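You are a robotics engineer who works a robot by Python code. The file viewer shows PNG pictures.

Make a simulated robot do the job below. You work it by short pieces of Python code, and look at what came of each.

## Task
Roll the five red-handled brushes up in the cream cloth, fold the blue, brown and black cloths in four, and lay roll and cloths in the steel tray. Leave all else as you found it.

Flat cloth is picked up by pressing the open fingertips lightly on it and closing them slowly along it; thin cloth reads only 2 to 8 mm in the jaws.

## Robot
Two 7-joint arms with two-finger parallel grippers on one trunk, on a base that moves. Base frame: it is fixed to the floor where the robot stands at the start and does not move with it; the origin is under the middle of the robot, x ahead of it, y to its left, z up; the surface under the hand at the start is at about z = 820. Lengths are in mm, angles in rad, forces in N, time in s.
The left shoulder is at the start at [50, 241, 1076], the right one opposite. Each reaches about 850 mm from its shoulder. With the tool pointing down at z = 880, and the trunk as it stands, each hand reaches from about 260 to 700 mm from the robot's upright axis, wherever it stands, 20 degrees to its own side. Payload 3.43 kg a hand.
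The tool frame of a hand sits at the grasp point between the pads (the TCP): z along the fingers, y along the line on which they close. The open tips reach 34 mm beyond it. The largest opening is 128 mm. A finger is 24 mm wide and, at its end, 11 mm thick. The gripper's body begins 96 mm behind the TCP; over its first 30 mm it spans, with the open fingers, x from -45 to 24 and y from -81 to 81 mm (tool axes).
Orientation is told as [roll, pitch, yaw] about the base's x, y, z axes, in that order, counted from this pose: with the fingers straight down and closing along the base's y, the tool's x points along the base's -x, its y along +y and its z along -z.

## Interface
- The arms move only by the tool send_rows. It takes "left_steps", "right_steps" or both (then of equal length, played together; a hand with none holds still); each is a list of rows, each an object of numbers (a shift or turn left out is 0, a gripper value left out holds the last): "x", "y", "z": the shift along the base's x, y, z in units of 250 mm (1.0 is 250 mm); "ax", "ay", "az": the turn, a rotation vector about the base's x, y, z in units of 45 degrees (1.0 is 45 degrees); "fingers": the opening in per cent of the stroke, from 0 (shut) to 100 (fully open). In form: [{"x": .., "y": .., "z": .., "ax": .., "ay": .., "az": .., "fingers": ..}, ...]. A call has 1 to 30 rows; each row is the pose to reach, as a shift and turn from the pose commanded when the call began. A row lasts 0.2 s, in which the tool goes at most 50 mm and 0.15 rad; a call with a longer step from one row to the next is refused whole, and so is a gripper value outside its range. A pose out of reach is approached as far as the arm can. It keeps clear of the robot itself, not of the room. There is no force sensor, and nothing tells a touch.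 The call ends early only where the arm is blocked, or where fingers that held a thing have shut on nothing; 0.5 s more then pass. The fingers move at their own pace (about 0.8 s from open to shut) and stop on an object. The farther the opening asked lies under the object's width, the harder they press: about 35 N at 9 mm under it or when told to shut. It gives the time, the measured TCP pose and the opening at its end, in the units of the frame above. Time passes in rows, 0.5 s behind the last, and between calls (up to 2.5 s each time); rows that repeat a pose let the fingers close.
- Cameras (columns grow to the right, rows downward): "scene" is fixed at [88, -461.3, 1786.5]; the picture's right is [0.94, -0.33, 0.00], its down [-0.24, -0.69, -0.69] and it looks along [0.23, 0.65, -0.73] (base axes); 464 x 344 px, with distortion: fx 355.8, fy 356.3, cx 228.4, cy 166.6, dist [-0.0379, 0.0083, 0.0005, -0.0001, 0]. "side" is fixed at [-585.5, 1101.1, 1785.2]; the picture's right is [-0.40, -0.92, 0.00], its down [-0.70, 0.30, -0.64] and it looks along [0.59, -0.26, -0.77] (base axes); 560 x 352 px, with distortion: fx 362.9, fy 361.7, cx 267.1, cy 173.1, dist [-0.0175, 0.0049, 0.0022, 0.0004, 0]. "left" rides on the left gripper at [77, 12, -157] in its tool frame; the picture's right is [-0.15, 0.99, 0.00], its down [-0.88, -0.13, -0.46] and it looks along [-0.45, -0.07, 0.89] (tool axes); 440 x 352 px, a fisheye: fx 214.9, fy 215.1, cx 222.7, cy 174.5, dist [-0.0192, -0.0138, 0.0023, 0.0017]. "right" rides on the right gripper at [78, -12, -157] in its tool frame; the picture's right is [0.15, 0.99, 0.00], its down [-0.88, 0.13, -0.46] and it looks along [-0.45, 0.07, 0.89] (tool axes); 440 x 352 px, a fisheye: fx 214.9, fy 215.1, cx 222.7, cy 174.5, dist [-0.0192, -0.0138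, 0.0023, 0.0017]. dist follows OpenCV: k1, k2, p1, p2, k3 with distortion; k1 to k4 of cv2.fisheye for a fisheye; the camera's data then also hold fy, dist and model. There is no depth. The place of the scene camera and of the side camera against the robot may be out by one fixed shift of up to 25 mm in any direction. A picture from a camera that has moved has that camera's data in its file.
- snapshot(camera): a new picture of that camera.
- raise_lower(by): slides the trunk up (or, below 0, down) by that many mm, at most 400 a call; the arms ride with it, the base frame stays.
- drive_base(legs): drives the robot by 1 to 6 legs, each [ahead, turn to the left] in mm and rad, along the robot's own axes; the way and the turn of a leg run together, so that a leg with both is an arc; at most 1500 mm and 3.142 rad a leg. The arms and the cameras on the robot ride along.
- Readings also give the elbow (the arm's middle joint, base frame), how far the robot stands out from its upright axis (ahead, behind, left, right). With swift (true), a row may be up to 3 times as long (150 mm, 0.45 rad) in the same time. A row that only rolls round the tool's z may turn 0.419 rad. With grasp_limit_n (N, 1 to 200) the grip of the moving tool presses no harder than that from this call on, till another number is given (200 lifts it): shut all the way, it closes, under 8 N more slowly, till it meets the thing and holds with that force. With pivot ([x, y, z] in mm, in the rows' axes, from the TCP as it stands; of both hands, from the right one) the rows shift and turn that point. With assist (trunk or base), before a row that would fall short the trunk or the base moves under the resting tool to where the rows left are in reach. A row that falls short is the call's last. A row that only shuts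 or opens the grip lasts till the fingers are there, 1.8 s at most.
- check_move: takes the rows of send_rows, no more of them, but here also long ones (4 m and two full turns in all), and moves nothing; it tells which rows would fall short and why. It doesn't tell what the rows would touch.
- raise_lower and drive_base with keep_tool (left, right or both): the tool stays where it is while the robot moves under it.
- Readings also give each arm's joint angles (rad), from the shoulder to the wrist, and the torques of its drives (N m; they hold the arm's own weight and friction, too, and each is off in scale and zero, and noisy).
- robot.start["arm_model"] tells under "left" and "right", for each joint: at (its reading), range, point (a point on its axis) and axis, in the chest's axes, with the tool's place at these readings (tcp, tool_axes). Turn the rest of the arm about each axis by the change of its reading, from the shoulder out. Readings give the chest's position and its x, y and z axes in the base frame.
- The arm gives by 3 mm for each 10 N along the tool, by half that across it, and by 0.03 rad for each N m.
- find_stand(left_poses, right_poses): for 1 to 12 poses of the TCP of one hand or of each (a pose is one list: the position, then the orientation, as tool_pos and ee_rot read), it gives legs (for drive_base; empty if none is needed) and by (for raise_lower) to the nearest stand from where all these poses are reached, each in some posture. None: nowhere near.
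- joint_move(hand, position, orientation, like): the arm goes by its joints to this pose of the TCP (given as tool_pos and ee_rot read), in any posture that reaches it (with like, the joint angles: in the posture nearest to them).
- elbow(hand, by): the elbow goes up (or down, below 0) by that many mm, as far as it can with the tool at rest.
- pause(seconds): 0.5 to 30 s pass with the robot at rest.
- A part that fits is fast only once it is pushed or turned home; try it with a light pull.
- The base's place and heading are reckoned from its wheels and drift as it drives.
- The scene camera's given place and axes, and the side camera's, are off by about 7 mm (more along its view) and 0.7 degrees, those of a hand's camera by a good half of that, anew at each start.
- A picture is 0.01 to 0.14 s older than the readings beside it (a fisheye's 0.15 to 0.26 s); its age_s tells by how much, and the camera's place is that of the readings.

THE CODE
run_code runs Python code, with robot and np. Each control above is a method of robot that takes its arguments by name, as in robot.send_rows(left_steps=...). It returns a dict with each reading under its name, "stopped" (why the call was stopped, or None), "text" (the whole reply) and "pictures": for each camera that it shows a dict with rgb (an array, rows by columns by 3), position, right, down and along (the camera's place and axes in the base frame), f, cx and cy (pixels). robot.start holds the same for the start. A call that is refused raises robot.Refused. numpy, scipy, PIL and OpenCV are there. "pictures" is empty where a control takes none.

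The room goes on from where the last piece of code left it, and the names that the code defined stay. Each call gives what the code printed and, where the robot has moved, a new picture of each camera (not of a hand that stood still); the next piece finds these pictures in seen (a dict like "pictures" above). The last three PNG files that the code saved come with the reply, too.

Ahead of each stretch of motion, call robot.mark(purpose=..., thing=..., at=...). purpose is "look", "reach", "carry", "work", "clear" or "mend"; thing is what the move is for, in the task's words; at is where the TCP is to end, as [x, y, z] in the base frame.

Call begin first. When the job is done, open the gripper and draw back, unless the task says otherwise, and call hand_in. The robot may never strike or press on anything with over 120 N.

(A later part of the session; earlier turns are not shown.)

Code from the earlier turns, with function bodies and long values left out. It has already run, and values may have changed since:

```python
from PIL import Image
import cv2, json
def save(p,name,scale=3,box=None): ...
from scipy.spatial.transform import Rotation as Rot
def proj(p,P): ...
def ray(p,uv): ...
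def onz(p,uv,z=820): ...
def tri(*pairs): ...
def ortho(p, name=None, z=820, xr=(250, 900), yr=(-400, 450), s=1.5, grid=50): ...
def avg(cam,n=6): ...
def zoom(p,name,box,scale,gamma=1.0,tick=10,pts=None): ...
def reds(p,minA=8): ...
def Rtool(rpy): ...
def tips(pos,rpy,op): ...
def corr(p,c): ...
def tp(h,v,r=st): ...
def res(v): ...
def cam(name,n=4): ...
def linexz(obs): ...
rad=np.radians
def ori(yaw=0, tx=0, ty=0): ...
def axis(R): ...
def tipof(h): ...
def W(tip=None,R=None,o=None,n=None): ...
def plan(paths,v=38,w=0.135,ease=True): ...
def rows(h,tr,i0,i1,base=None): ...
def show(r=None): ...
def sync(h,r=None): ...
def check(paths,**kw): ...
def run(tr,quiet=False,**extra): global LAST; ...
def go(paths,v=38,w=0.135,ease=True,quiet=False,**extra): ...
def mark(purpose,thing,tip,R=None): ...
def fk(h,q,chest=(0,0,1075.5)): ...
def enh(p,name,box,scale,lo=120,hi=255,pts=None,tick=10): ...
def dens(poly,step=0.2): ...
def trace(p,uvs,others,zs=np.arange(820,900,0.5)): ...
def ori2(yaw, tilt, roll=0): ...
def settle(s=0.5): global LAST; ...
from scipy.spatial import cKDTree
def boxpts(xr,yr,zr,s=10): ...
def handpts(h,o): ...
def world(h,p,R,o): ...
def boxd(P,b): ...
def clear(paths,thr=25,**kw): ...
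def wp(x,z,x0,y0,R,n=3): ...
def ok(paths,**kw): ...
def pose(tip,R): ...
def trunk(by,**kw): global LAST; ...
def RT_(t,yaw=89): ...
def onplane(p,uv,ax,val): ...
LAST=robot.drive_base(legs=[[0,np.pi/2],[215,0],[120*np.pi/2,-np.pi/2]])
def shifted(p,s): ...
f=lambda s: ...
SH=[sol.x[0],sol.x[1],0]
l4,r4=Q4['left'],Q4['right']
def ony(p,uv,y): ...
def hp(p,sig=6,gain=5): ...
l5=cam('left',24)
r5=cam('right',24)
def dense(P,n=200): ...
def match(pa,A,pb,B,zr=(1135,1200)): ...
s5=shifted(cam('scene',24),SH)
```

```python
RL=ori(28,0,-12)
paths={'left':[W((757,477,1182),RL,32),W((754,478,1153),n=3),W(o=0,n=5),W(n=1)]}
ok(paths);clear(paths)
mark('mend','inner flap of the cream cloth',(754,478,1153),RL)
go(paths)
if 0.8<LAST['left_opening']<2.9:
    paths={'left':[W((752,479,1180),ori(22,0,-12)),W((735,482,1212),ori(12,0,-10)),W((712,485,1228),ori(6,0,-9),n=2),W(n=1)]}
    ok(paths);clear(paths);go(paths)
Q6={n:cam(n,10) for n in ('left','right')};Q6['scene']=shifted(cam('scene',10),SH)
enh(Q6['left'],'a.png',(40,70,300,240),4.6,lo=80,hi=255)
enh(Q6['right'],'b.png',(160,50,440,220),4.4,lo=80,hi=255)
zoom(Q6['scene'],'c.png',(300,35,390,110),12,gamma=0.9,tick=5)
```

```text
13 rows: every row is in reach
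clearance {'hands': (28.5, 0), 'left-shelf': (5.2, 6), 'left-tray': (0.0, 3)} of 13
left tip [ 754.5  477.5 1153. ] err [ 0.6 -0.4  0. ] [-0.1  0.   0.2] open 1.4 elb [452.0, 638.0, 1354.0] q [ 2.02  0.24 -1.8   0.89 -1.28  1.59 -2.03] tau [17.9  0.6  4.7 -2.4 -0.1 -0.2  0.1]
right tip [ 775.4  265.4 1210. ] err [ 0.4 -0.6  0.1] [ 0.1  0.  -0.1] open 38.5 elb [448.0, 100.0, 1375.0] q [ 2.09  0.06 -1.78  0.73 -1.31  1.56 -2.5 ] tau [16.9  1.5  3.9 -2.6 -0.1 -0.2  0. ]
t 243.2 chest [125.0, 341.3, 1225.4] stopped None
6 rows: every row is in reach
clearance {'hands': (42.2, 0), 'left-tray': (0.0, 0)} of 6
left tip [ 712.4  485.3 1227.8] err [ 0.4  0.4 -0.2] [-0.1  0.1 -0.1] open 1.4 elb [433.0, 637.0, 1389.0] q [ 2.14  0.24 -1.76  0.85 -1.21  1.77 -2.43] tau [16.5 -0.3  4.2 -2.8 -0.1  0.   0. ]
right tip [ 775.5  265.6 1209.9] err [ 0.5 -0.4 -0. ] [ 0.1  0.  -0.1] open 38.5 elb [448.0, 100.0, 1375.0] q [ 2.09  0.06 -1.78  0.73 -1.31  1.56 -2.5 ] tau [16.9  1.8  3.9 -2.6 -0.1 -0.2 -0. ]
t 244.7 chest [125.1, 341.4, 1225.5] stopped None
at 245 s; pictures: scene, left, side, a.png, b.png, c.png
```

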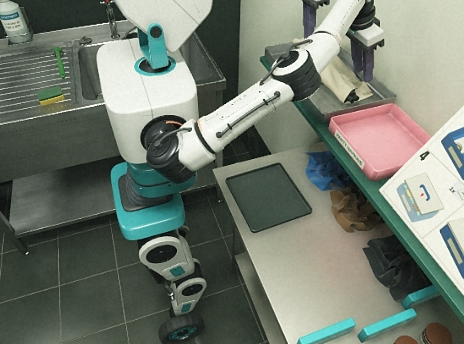

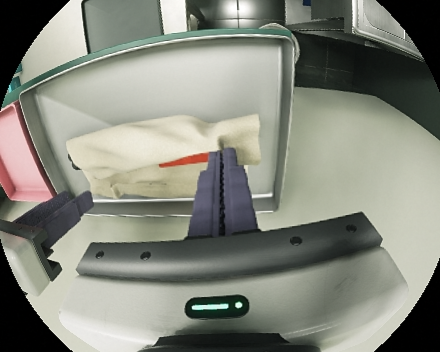

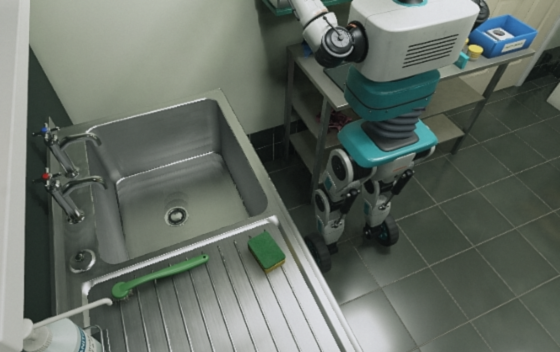

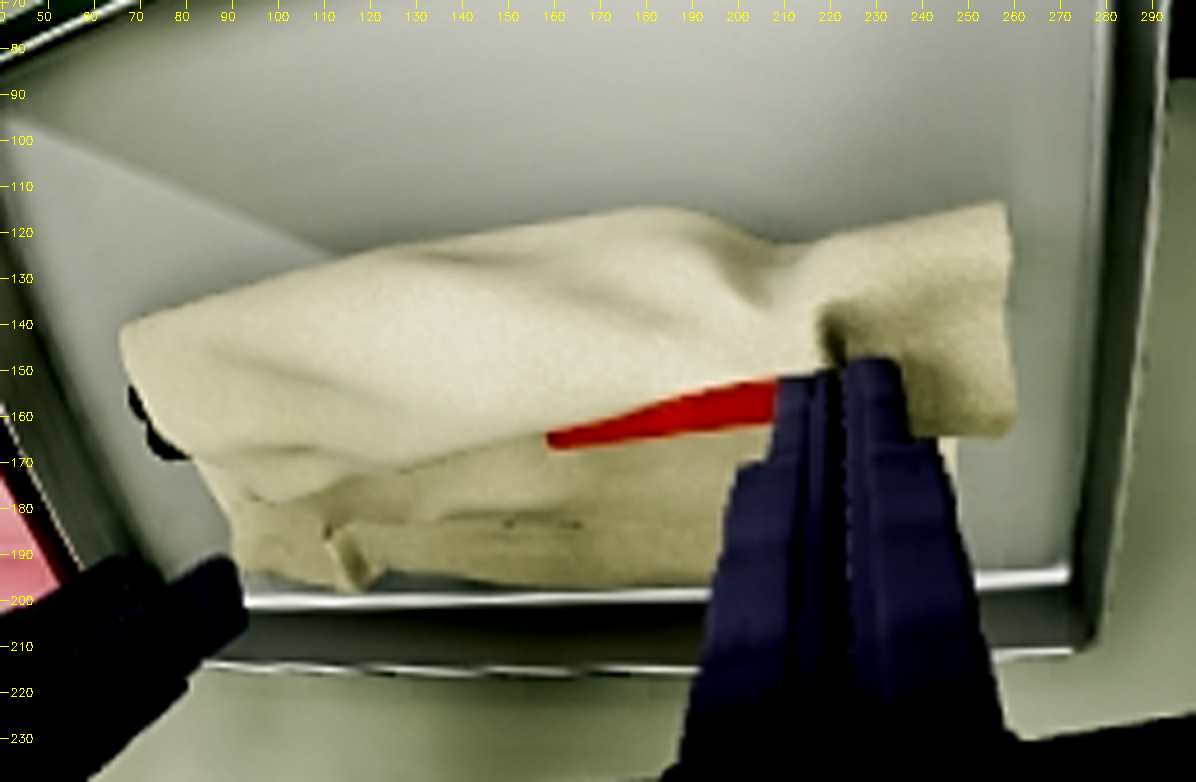

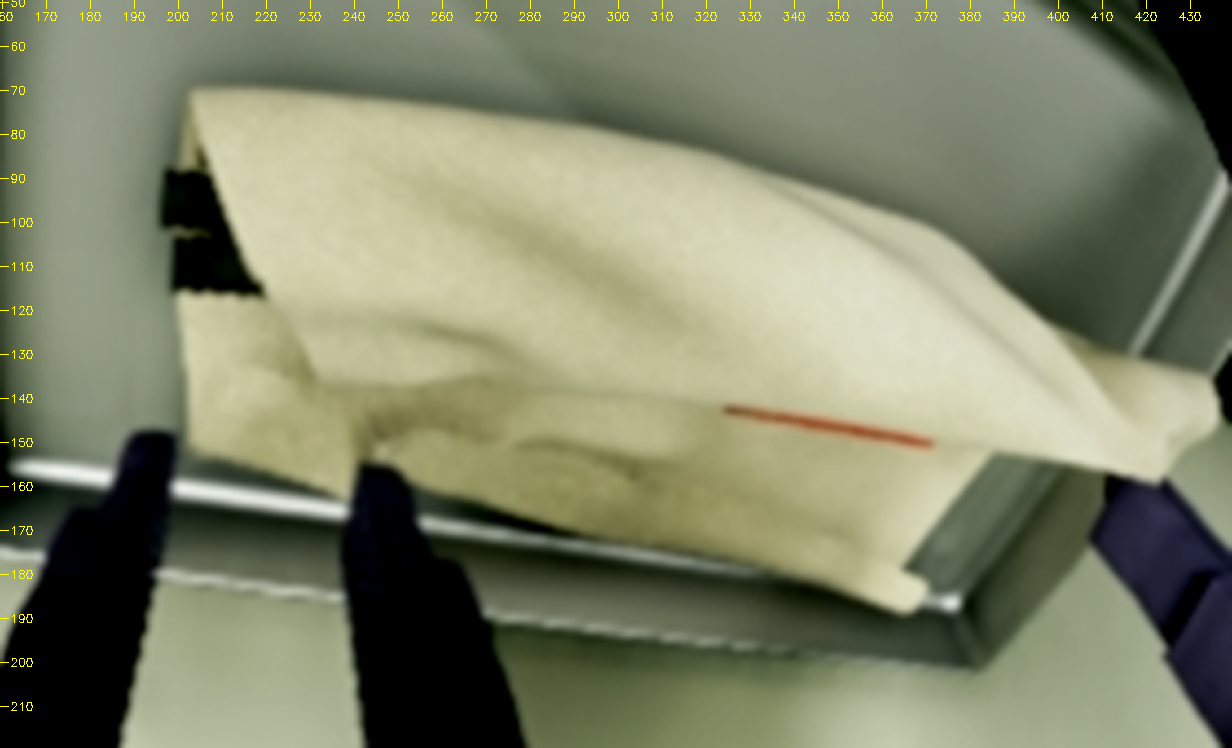

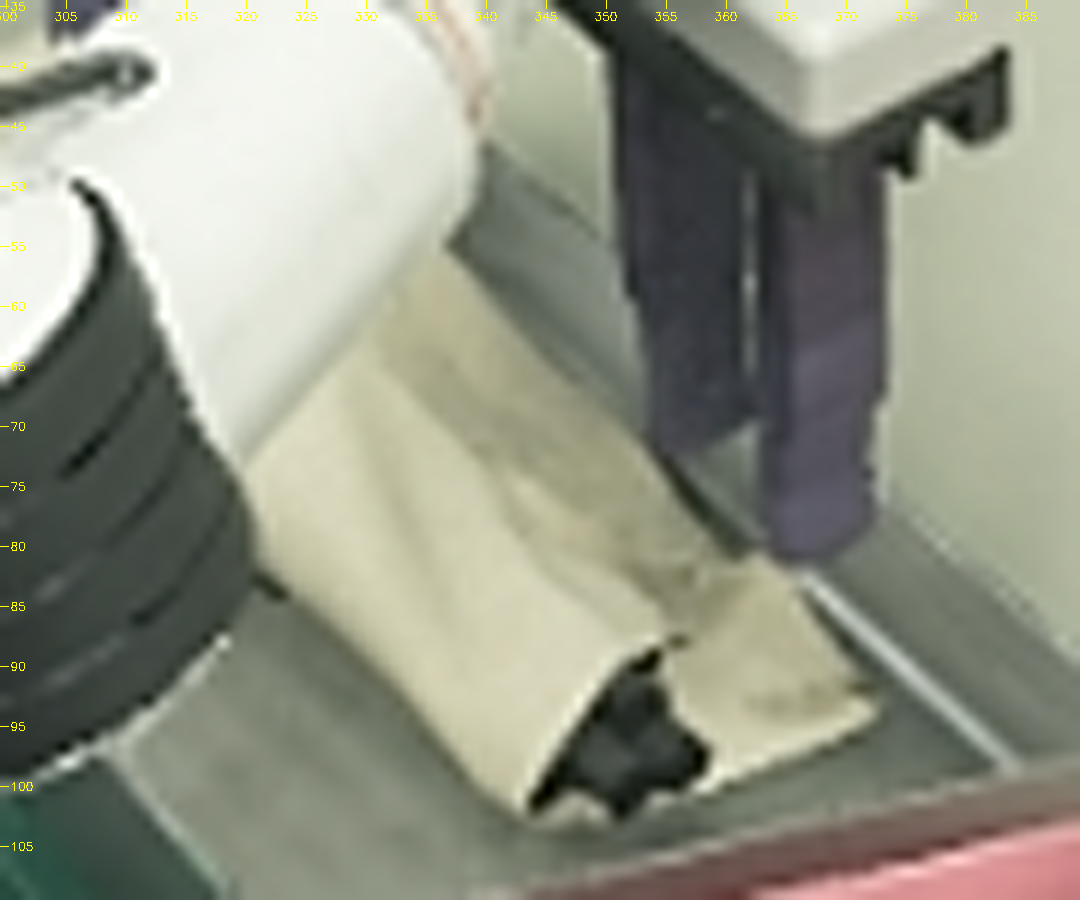

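```python
l6,r6,s6=cam('left',20),cam('right',20),shifted(cam('scene',20),SH)
zoom(hp(l6),'a.png',(55,120,200,205),8,tick=10)
zoom(hp(r6),'b.png',(185,80,330,165),8,tick=10)
print(tri((l6,(96,179)),(r6,(231,137)),(s6,(357,87.5))))
print(tri((l6,(96,179)),(r6,(231,137))))
print('handle start',tri((l6,(158.5,165.5)),(r6,(324,142.5))))
for z in (1160,1170,1180,1190): print(z,[tuple(int(v) for v in onz(r6,uv,z)[:2]) for uv in [(231,137),(255,136),(270,135),(290,138),(320,141)]],[tuple(int(v) for v in onz(l6,uv,z)[:2]) for uv in [(96,179),(108,176),(118,172),(130,171),(150,165)]])
```

```text
(array([ 779.9,  275.8, 1158.9]), [1.0, 1.8, 1.4])
(array([ 778.3,  277. , 1162. ]), [0.6, 0.6])
handle start (array([ 761.8,  392.4, 1159.6]), [1.2, 1.2])
1160 [(780, 277), (773, 304), (768, 321), (767, 346), (762, 386)] [(779, 275), (774, 302), (767, 323), (766, 345), (758, 380)]
1170 [(773, 276), (766, 301), (761, 317), (760, 341), (755, 379)] [(771, 284), (767, 310), (760, 330), (760, 351), (752, 384)]
1180 [(765, 275), (759, 299), (754, 314), (753, 337), (749, 373)] [(764, 292), (760, 317), (754, 337), (753, 357), (745, 389)]
1190 [(758, 273), (752, 297), (748, 311), (747, 332), (742, 366)] [(757, 301), (753, 325), (747, 344), (746, 362), (739, 393)]
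at 245 s; pictures: a.png, b.png
```

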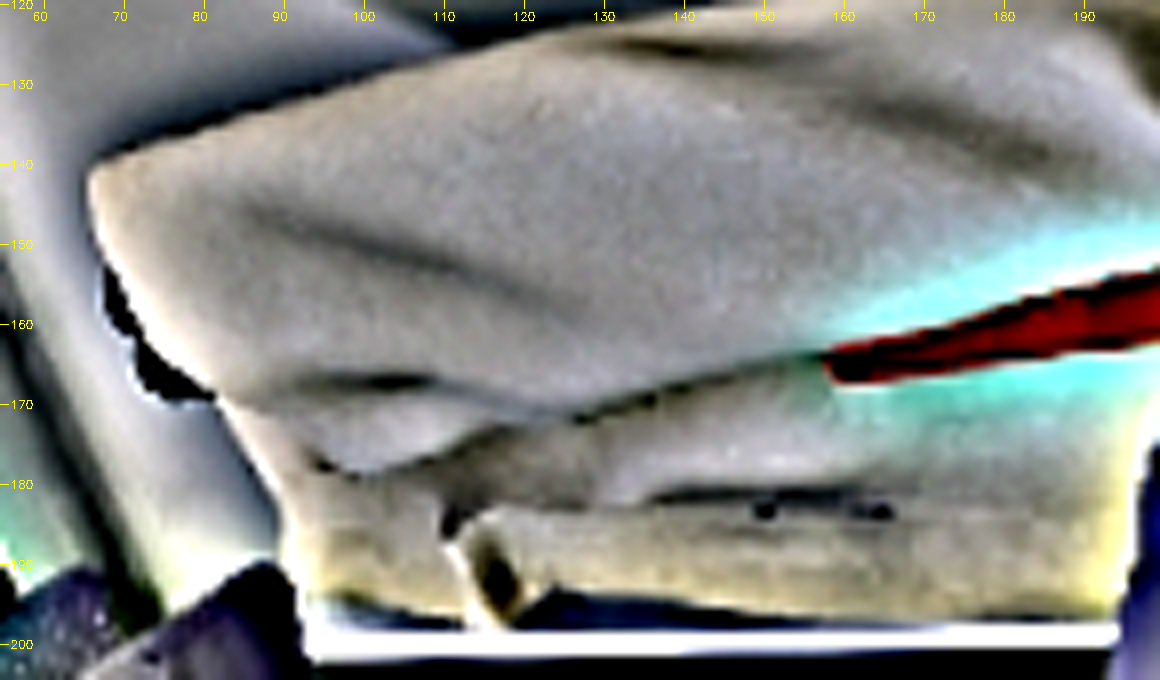

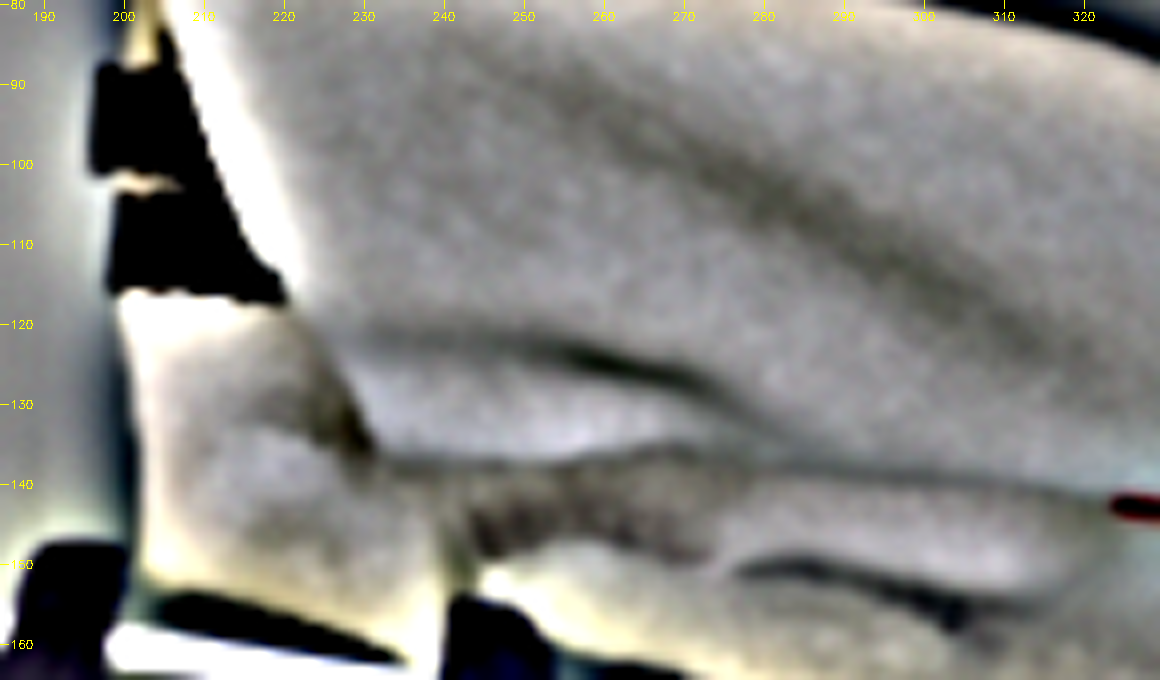

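```python
RR=ori(0,0,-17)
paths={'right':[W((777,286,1182),RR,36),W((776,286,1154.5),n=3),W((776,288,1154.5),o=0,n=5),W(n=1)],
       'left':[W(),W(),W((714,482,1222)),W()]}
ok(paths);clear(paths)
mark('mend','inner flap of the cream cloth',(776,286,1154.5),RR)
go(paths)
if 0.8<LAST['right_opening']<9:
    paths={'right':[W((770,284,1185),ori(0,0,-17)),W((740,274,1212),ori(0,0,-14)),W((695,266,1215),ori(0,0,-9)),W((660,262,1190),ori(0,0,-6)),W((648,262,1166),ori(0,0,-5),n=2),W(n=1)],
           'left':[W((716,482,1222),ori(5,0,-9)),W((712,479,1226),ori(3,0,-9)),W((688,474,1222),ori(0,0,-8)),W((658,470,1192),ori(0,0,-6)),W((646,470,1166),ori(0,0,-5),n=2),W(n=1)]}
    ok(paths);clear(paths);mark('mend','inner flap of the cream cloth',(648,262,1166),ori(0,0,-5));go(paths)
Q7={n:cam(n,10) for n in ('left','right')};Q7['scene']=shifted(cam('scene',10),SH)
enh(Q7['left'],'a.png',(40,70,300,250),4.6,lo=30,hi=255)
enh(Q7['right'],'b.png',(160,70,440,250),4.4,lo=30,hi=255)
zoom(Q7['scene'],'c.png',(290,35,390,120),11,gamma=0.9,tick=5)
```

```text
11 rows: every row is in reach
clearance {'hands': (32.1, 1), 'right-shelf': (8.0, 10), 'right-tray': (0.0, 2)} of 11
left tip [ 713.9  481.6 1222. ] err [-0.1 -0.3  0. ] [-0.3  0.   0. ] open 1.4 elb [435.0, 636.0, 1386.0] q [ 2.13  0.24 -1.76  0.85 -1.21  1.76 -2.42] tau [17.5  1.6  3.9 -2.9 -0.4  0.4  0. ]
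right tip [ 775.3  289.8 1158.9] err [-0.8  1.7  4.4] [ 0.2 -0.1  0.1] open 1.8 elb [459.0, 116.0, 1351.0] q [ 2.    0.01 -1.79  0.71 -1.32  1.53 -2.47] tau [13.4  2.4  1.8 -2.3 -0.6  0.4 -0. ]
t 248.7 chest [124.4, 341.4, 1225.6] stopped None
11 rows: every row is in reach
clearance {'hands': (29.7, 1), 'right-shelf': (21.6, 0), 'right-tray': (0.0, 0), 'left-shelf': (22.0, 10), 'left-tray': (0.0, 8)} of 11
left tip [ 646.5  470.  1165.5] err [ 0.6 -0.1 -0.5] [0.2 0.1 0. ] open 1.4 elb [425.9, 688.0, 1375.0] q [ 2.12  0.41 -1.75  1.31 -1.17  1.69 -2.26] tau [15.3 -0.6  5.6 -3.1 -0.   0.1  0. ]
right tip [ 648.5  261.5 1165.8] err [ 0.5 -0.4 -0.2] [-0.2 -0.1 -0. ] open 1.8 elb [438.0, 34.0, 1378.0] q [ 2.11  0.28 -1.74  1.23 -1.16  1.68 -2.21] tau [14.8  1.5  5.3 -2.6 -0.1  0.   0. ]
t 251.4 chest [125.1, 341.3, 1226.1] stopped None
at 252 s; pictures: scene, right, left, side, a.png, b.png, c.png
```

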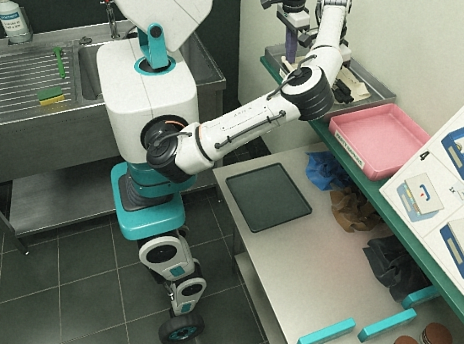

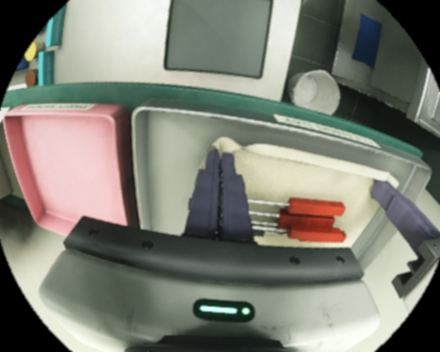

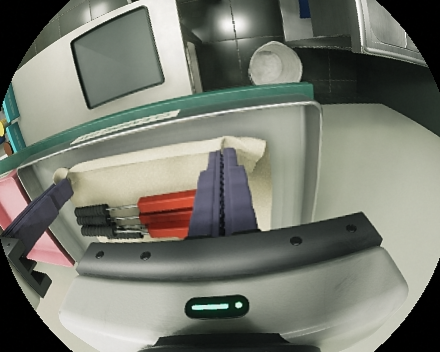

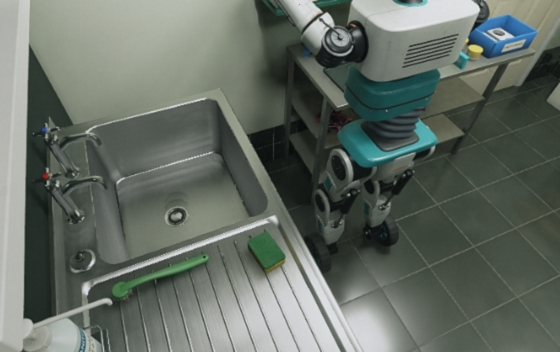

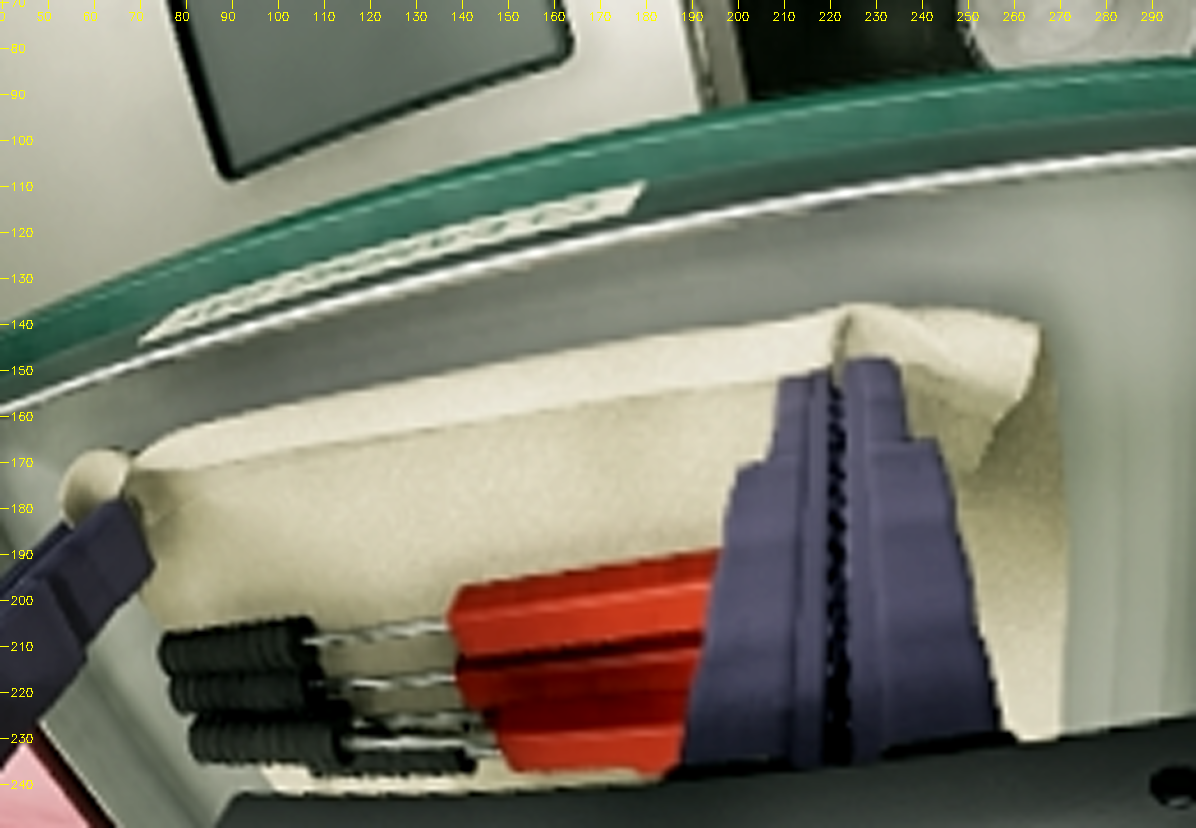

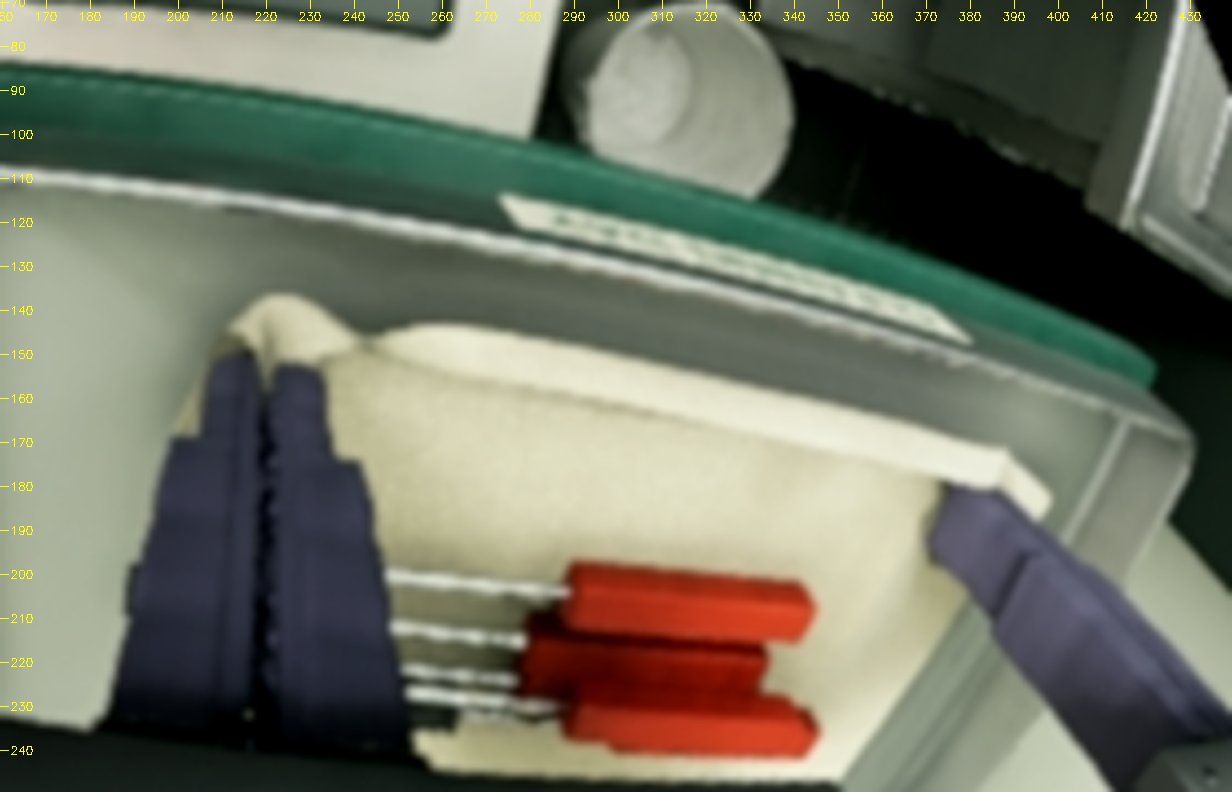

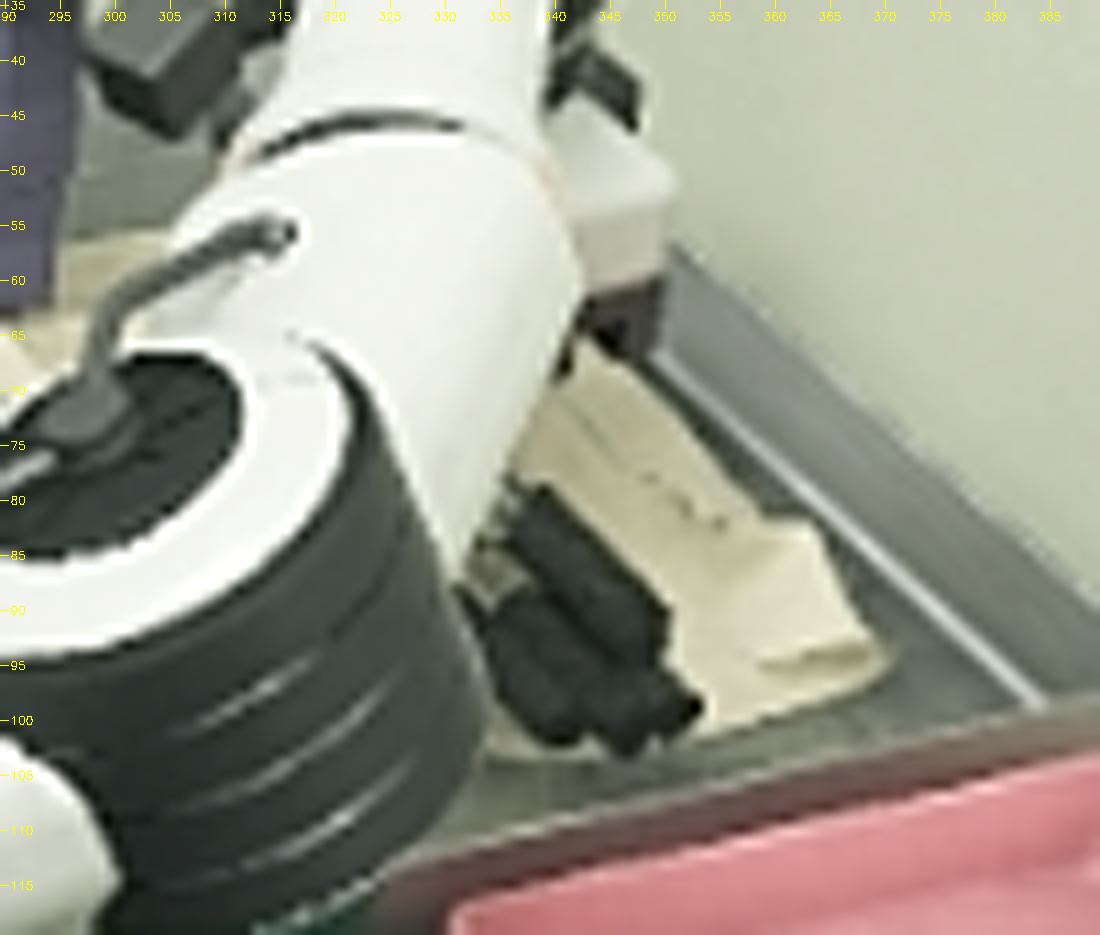

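```python
RL=ori(90,0,-8)
paths={'left':[W((652,470,1165),o=24,n=3),W((660,468,1205),ori(8,0,-5),30),W((720,440,1228),RL,50),W(n=1)],
       'right':[W((652,262,1166),ori(0,2,-9)),W((652,262,1166),ori(0,4,-14)),W((652,262,1166),ori(0,8,-24)),W()]}
ok(paths);clear(paths)
mark('mend','brushes',(720,440,1228),RL)
go(paths)
Q8={n:cam(n,10) for n in ('left','right')};Q8['scene']=shifted(cam('scene',10),SH)
enh(Q8['left'],'a.png',(110,0,340,200),5,lo=20,hi=255)
enh(Q8['right'],'b.png',(160,90,420,250),4.7,lo=20,hi=255)
a=ortho(Q8['left'],None,z=1155,xr=(590,860),yr=(180,560),s=1.7);b=ortho(Q8['right'],None,z=1155,xr=(590,860),yr=(180,560),s=1.7)
Image.fromarray(np.hstack([a,b])).save('c.png')
```

```text
17 rows: every row is in reach
clearance {'hands': (41.5, 0), 'left-shelf': (21.0, 2), 'left-tray': (0.0, 0), 'right-shelf': (16.7, 15), 'right-tray': (0.0, 0)} of 17
left tip [ 720.6  439.8 1227.5] err [ 0.6 -0.2 -0.5] [-0.  -0.  -0.1] open 48.2 elb [436.0, 578.0, 1392.0] q [ 2.16  0.04 -1.9   0.62 -1.07  1.77 -1.02] tau [17.7  1.9  3.3 -2.8 -0.  -0.1  0.1]
right tip [ 652.7  261.1 1166.7] err [ 0.6 -0.8  0.6] [-0.1 -0.1 -0.2] open 1.8 elb [408.0, -42.0, 1375.0] q [ 2.15  0.54 -1.72  1.71 -1.39  1.36 -1.99] tau [13.2 -0.6  6.2 -3.3 -0.2 -0.2 -0. ]
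t 255.7 chest [125.1, 341.3, 1225.1] stopped None
at 256 s; pictures: scene, right, left, side, a.png, b.png, c.png
```

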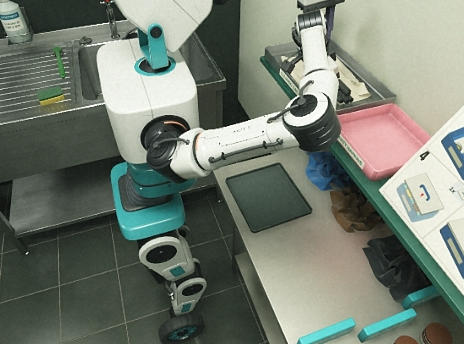

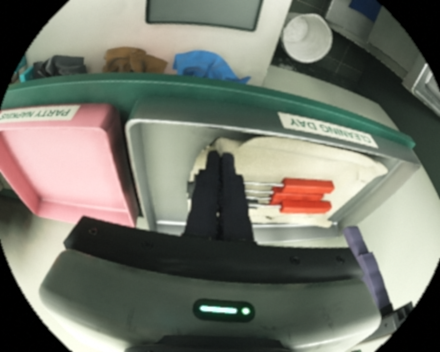

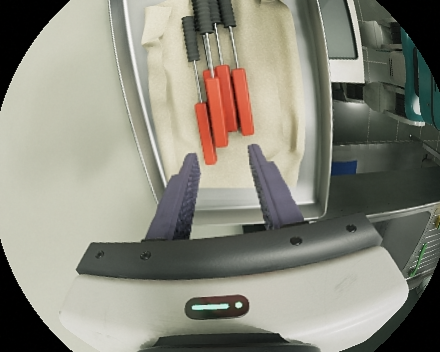

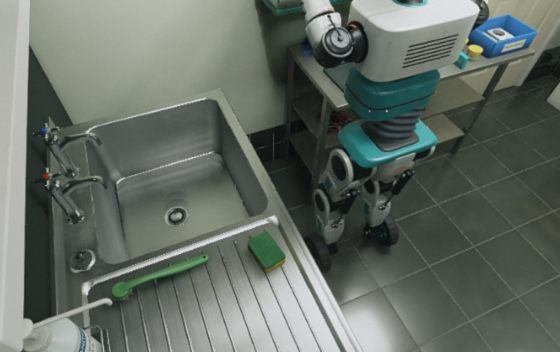

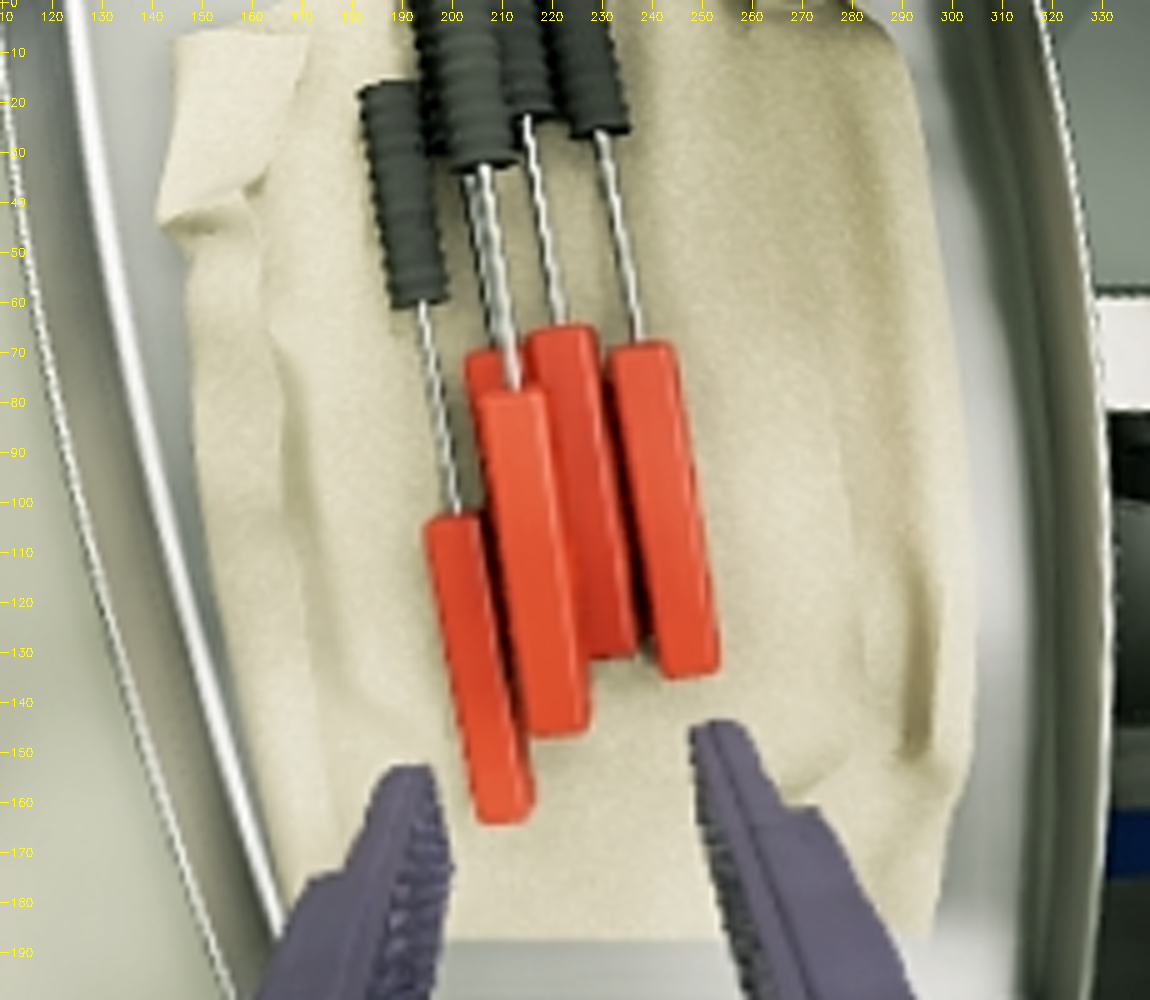

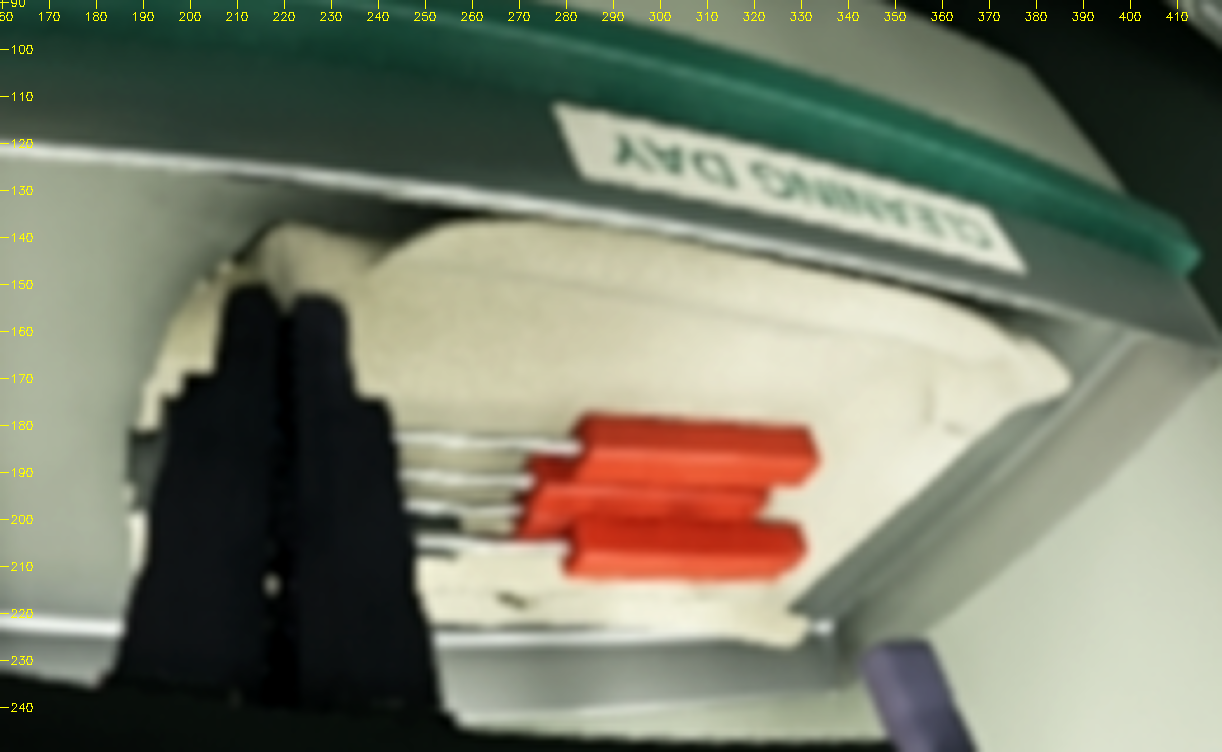

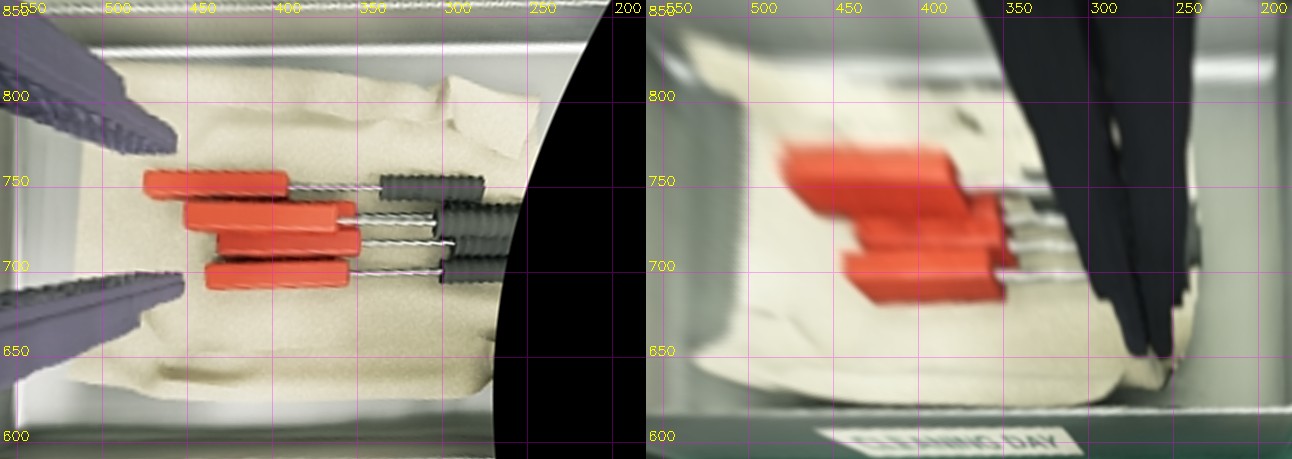

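```python
l8,r8=Q8['left'],Q8['right']
for nm,a,b,z in [('1',(238.5,68.5),(247.5,134.5),1162),('2',(222,65),(231,131),1162),('3',(208.5,70),(216,135),1162),('4',(212,78),(221.5,146.5),1178),('5',(200,103),(210.5,164),1162)]:
    print(nm,onz(l8,a,z).round(1),onz(l8,b,z).round(1))
print('wire/handle joints',tri((l8,(237,68)),(r8,(283,185))),tri((l8,(221,64.5)),(r8,(273,192))),tri((l8,(212,77.5)),(r8,(281,205.5))))
print('bristle bases',[onz(l8,a,z).round(1) for a,z in [((229.5,26),1154),((215,23),1154),((206.5,33),1170),((194,60),1154)]])
print('cloth left edge',onz(l8,(225,187.5),1145.5).round(1),'far right corner',onz(l8,(171,7),1150).round(1),onz(l8,(145,7),1150).round(1))
RG=ori2(90,20)
paths={'left':[W((724,420,1200),ori2(90,14),84),W((725,411,1153),RG,84),W(o=0,n=3),W((725,447,1155),n=5)]}
check(paths);clear(paths)
```

```text
1 [ 697.8  355.5 1162. ] [ 697.5  436.8 1162. ]
2 [ 715.9  348.7 1162. ] [ 717.2  430.3 1162. ]
3 [ 732.5  352.1 1162. ] [ 736.6  433.4 1162. ]
4 [ 726.9  362.2 1178. ] [ 728.9  443.7 1178. ]
5 [ 749.5  390.4 1162. ] [ 750.5  472.4 1162. ]
wire/handle joints (array([ 699.7,  354.9, 1154.3]), [0.5, 0.5]) (array([ 717.8,  348. , 1153.5]), [0.6, 0.6]) (array([ 728.5,  362.1, 1167.9]), [0.4, 0.4])
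bristle bases [array([ 700.8,  300.3, 1154. ]), array([ 717. ,  293.2, 1154. ]), array([ 726.2,  307.7, 1170. ]), array([ 749.6,  335.9, 1154. ])]
cloth left edge [ 740.   519.7 1145.5] far right corner [ 768.7  254.4 1150. ] [ 804.5  240.6 1150. ]
13 rows: every row is in reach
clearance {'hands': (82.9, 0), 'left-shelf': (5.9, 7), 'left-tray': (0.0, 3)} of 13
at 256 s; pictures: scene, side
```

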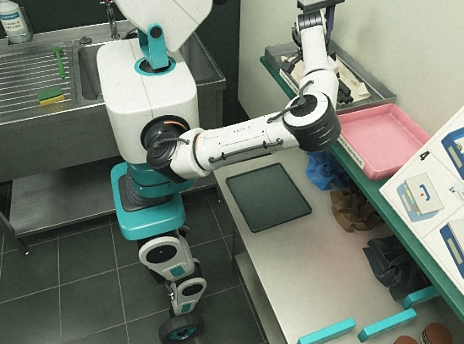

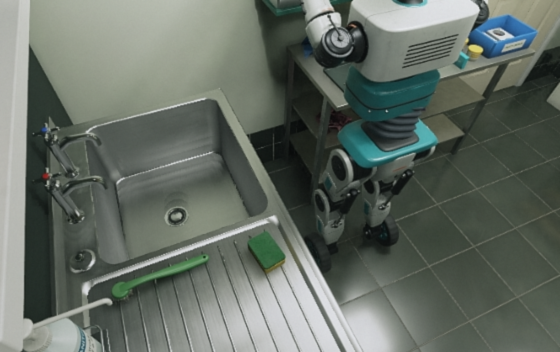

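```python
RG=ori2(90,20)
paths={'left':[W((724,420,1198),ori2(90,15),84),W((724.5,411,1155),RG,84),W(o=68,n=2)]}
ok(paths);mark('mend','brushes',(724.5,411,1155),RG)
go(paths,quiet=True)
go({'left':[W(o=0,n=1)]},grasp_limit_n=12)
w=LAST['left_opening']
if 58<w<72:
    paths={'left':[W((724.5,414,1157),n=1),W((724.5,444,1157),n=4),W((724.5,446,1155),n=1)]}
    mark('mend','brushes',(724.5,446,1155),RG);go(paths)
    paths={'left':[W(o=76,n=2),W((726,456,1186),o=74,n=2),W((748,500,1190),o=32,n=3),W(n=1)]}
    ok(paths);go(paths)
Q9={n:cam(n,10) for n in ('left','right')}
enh(Q9['left'],'a.png',(130,20,340,220),5,lo=20,hi=255)
enh(Q9['right'],'b.png',(160,90,420,250),4.7,lo=20,hi=255)
```

```text
7 rows: every row is in reach
left tip [ 724.2  410.8 1155. ] err [-0.2 -0.2  0.1] [ 0.   0.1 -0.1] open 63.0 elb [460.0, 628.0, 1338.0] q [ 1.96  0.21 -1.77  0.71 -0.93  1.61 -1.03] tau [18.5  0.2  4.3 -2.2  0.4 -0.2  0.1]
right tip [ 652.6  261.2 1166.7] err [ 0.5 -0.7  0.6] [-0.1 -0.1 -0.2] open 1.8 elb [408.0, -42.0, 1375.0] q [ 2.15  0.54 -1.72  1.71 -1.39  1.36 -1.99] tau [13.4 -0.2  6.2 -3.1 -0.2 -0.3 -0. ]
t 263.3 chest [125.0, 341.3, 1225.1] stopped None
left tip [ 725.   445.7 1155.1] err [ 0.5 -0.3  0.2] [ 0.  -0.  -0.1] open 63.0 elb [456.0, 651.0, 1337.0] q [ 1.96  0.28 -1.76  0.75 -0.94  1.63 -1.07] tau [18.2  0.   4.4 -1.9  0.4 -0.1  0.1]
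right tip [ 652.6  261.1 1166.7] err [ 0.5 -0.8  0.6] [-0.1 -0.1 -0.2] open 1.8 elb [408.0, -42.0, 1375.0] q [ 2.15  0.54 -1.72  1.71 -1.39  1.36 -1.99] tau [13.2 -0.2  6.2 -3.  -0.2 -0.3  0. ]
t 264.8 chest [125.0, 341.3, 1225.1] stopped None
8 rows: every row is in reach
left tip [ 746.9  499.5 1189.3] err [-1.3 -0.5 -0.6] [ 0.1 -0.4 -0.1] open 34.0 elb [460.0, 578.0, 1349.0] q [ 1.92  0.02 -0.61  0.03 -2.16  1.92 -1.45] tau [18.5  0.4  0.8  3.7  0.5  0.   0.1]
right tip [ 652.2  261.4 1166.2] err [ 0.1 -0.5  0.1] [-0.1 -0.1 -0.2] open 1.8 elb [408.0, -42.0, 1376.0] q [ 2.15  0.54 -1.72  1.72 -1.39  1.36 -1.99] tau [13.4  0.1  6.2 -3.  -0.3 -0.3  0. ]
t 274.3 chest [124.8, 341.2, 1227.1] stopped None
at 274 s; pictures: scene, left, side, a.png, b.png
```

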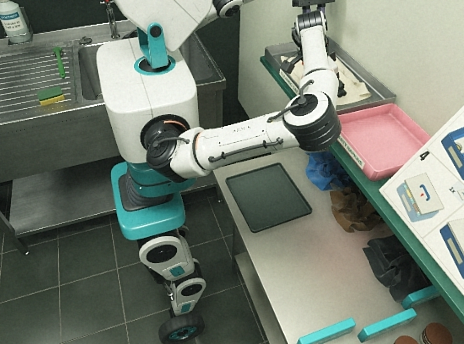

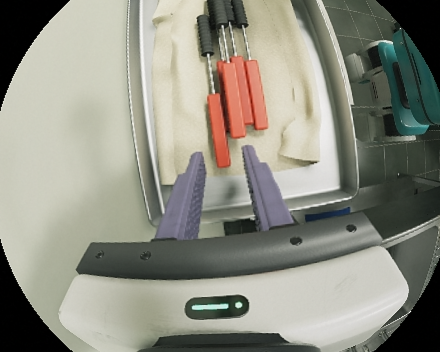

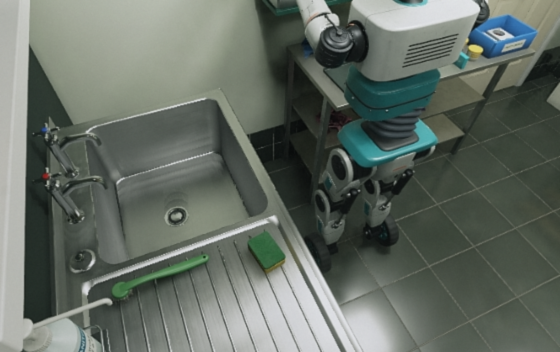

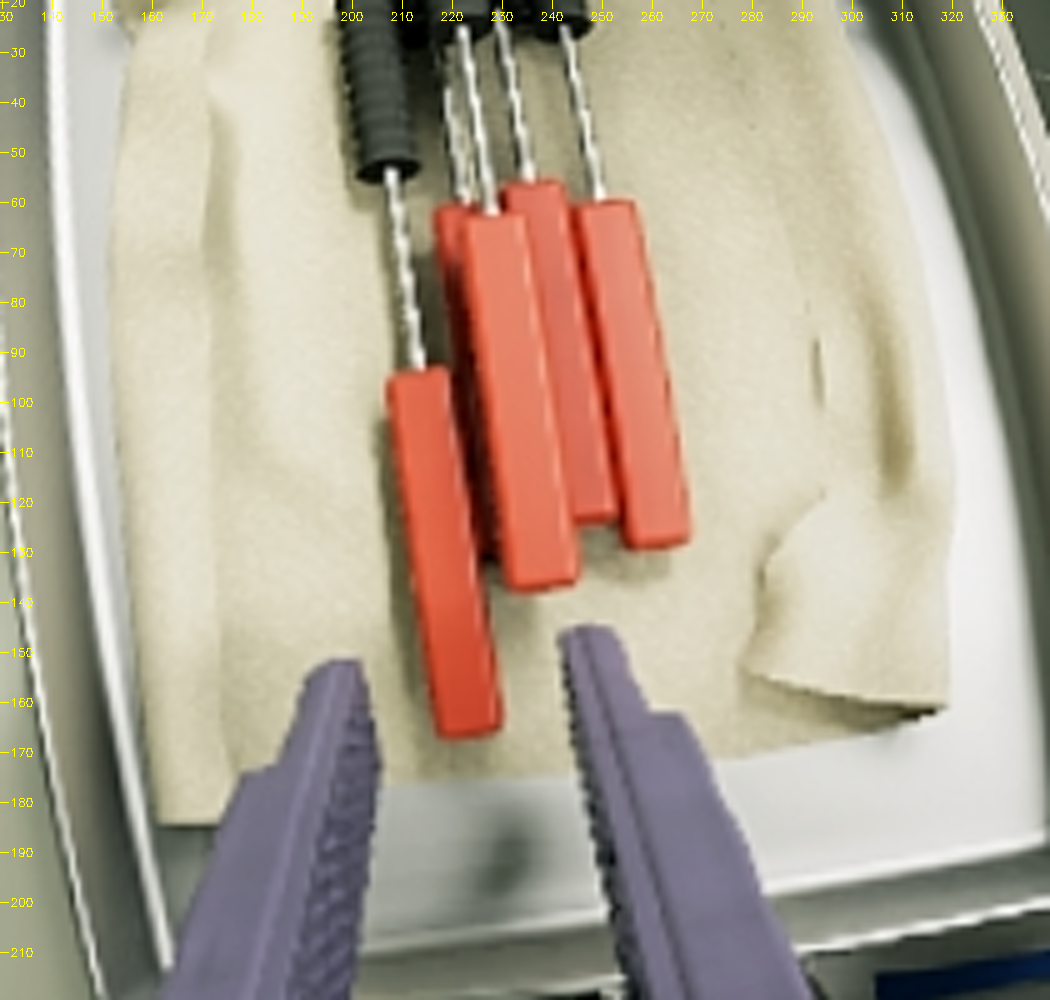

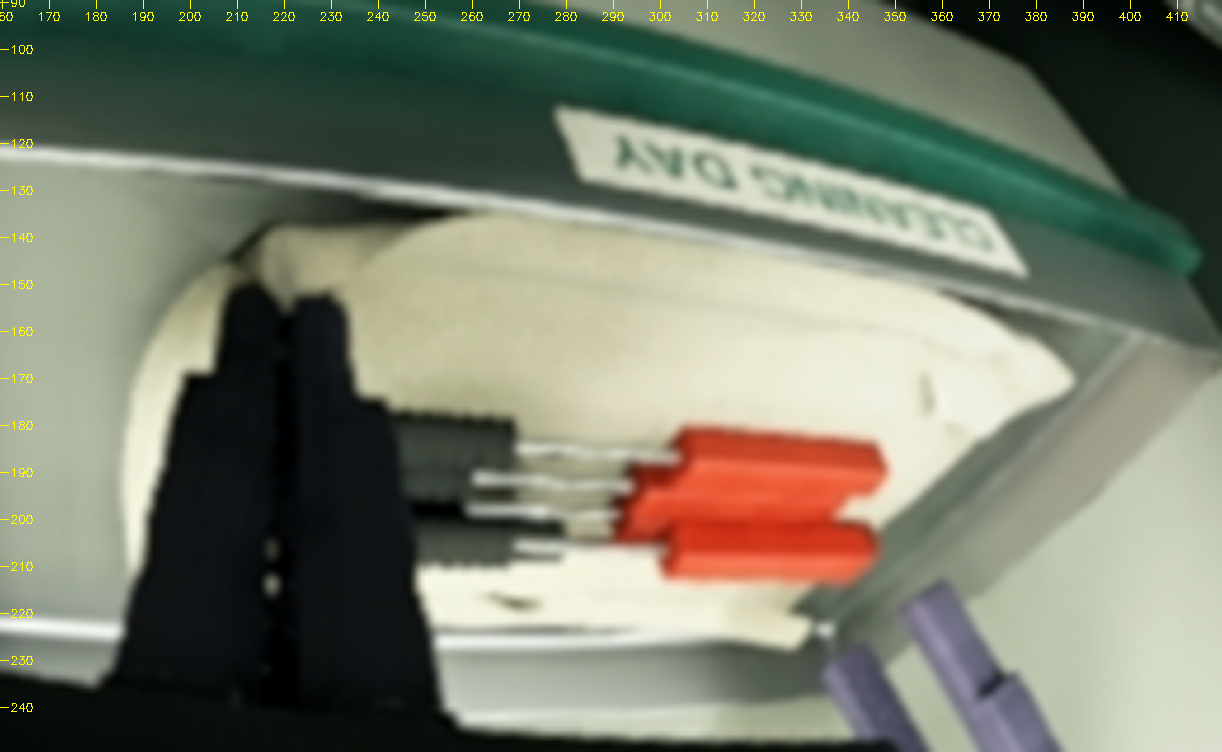

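```python
l9,r9=cam('left',10),cam('right',10)
for nm,a,b,z in [('1',(250.5,60),(261,128.5),1161.5),('2',(236,56),(245.5,124),1161.5),('3',(222,60.5),(229,130),1161.5),('4',(228,62.5),(238,137),1177),('5',(213,93),(223.5,167),1161.5)]:
    print(nm,onz(l9,a,z).round(1),onz(l9,b,z).round(1))
print('cloth left edge',onz(l9,(225,176),1145.5).round(1),'near-left corner',tri((l9,(277.5,154)),(r9,(364,182))),tri((l9,(318.5,161)),(r9,(388,171))))
def wdist(h,tip,R):
    c=np.array(LAST['chest position']);A=np.array(LAST['chest axes']);sh=c+A.T@np.array([50,241 if h=='left' else -241,0])
    return round(float(np.linalg.norm(np.array(tip)-270*axis(R)-sh)),0)
RG=Rot.from_euler('y',rad(-7))*ori2(90,20)
print(wdist('left',(748,500,1190),ori2(90,20)),wdist('left',(750,495,1155),RG),wdist('left',(724,488,1172),Rot.from_euler('y',rad(-2))*ori2(90,20)))
```

```text
1 [ 699.9  390.9 1161.5] [ 701.5  472.6 1161.5]
2 [ 715.5  383.5 1161.5] [ 717.7  465.5 1161.5]
3 [ 732.3  386.9 1161.5] [ 736.5  469.6 1161.5]
4 [ 726.4  397.1 1177. ] [ 728.3  479.3 1177. ]
5 [ 747.9  425.3 1161.5] [ 748.3  508.9 1161.5]
cloth left edge [ 749.1  521.1 1145.5] near-left corner (array([ 683.7,  504.2, 1149.9]), [1.3, 1.3]) (array([ 638.3,  517. , 1161.8]), [0.6, 0.6])
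613.0 574.0 576.0
at 274 s; pictures: none, as the robot has not moved
```

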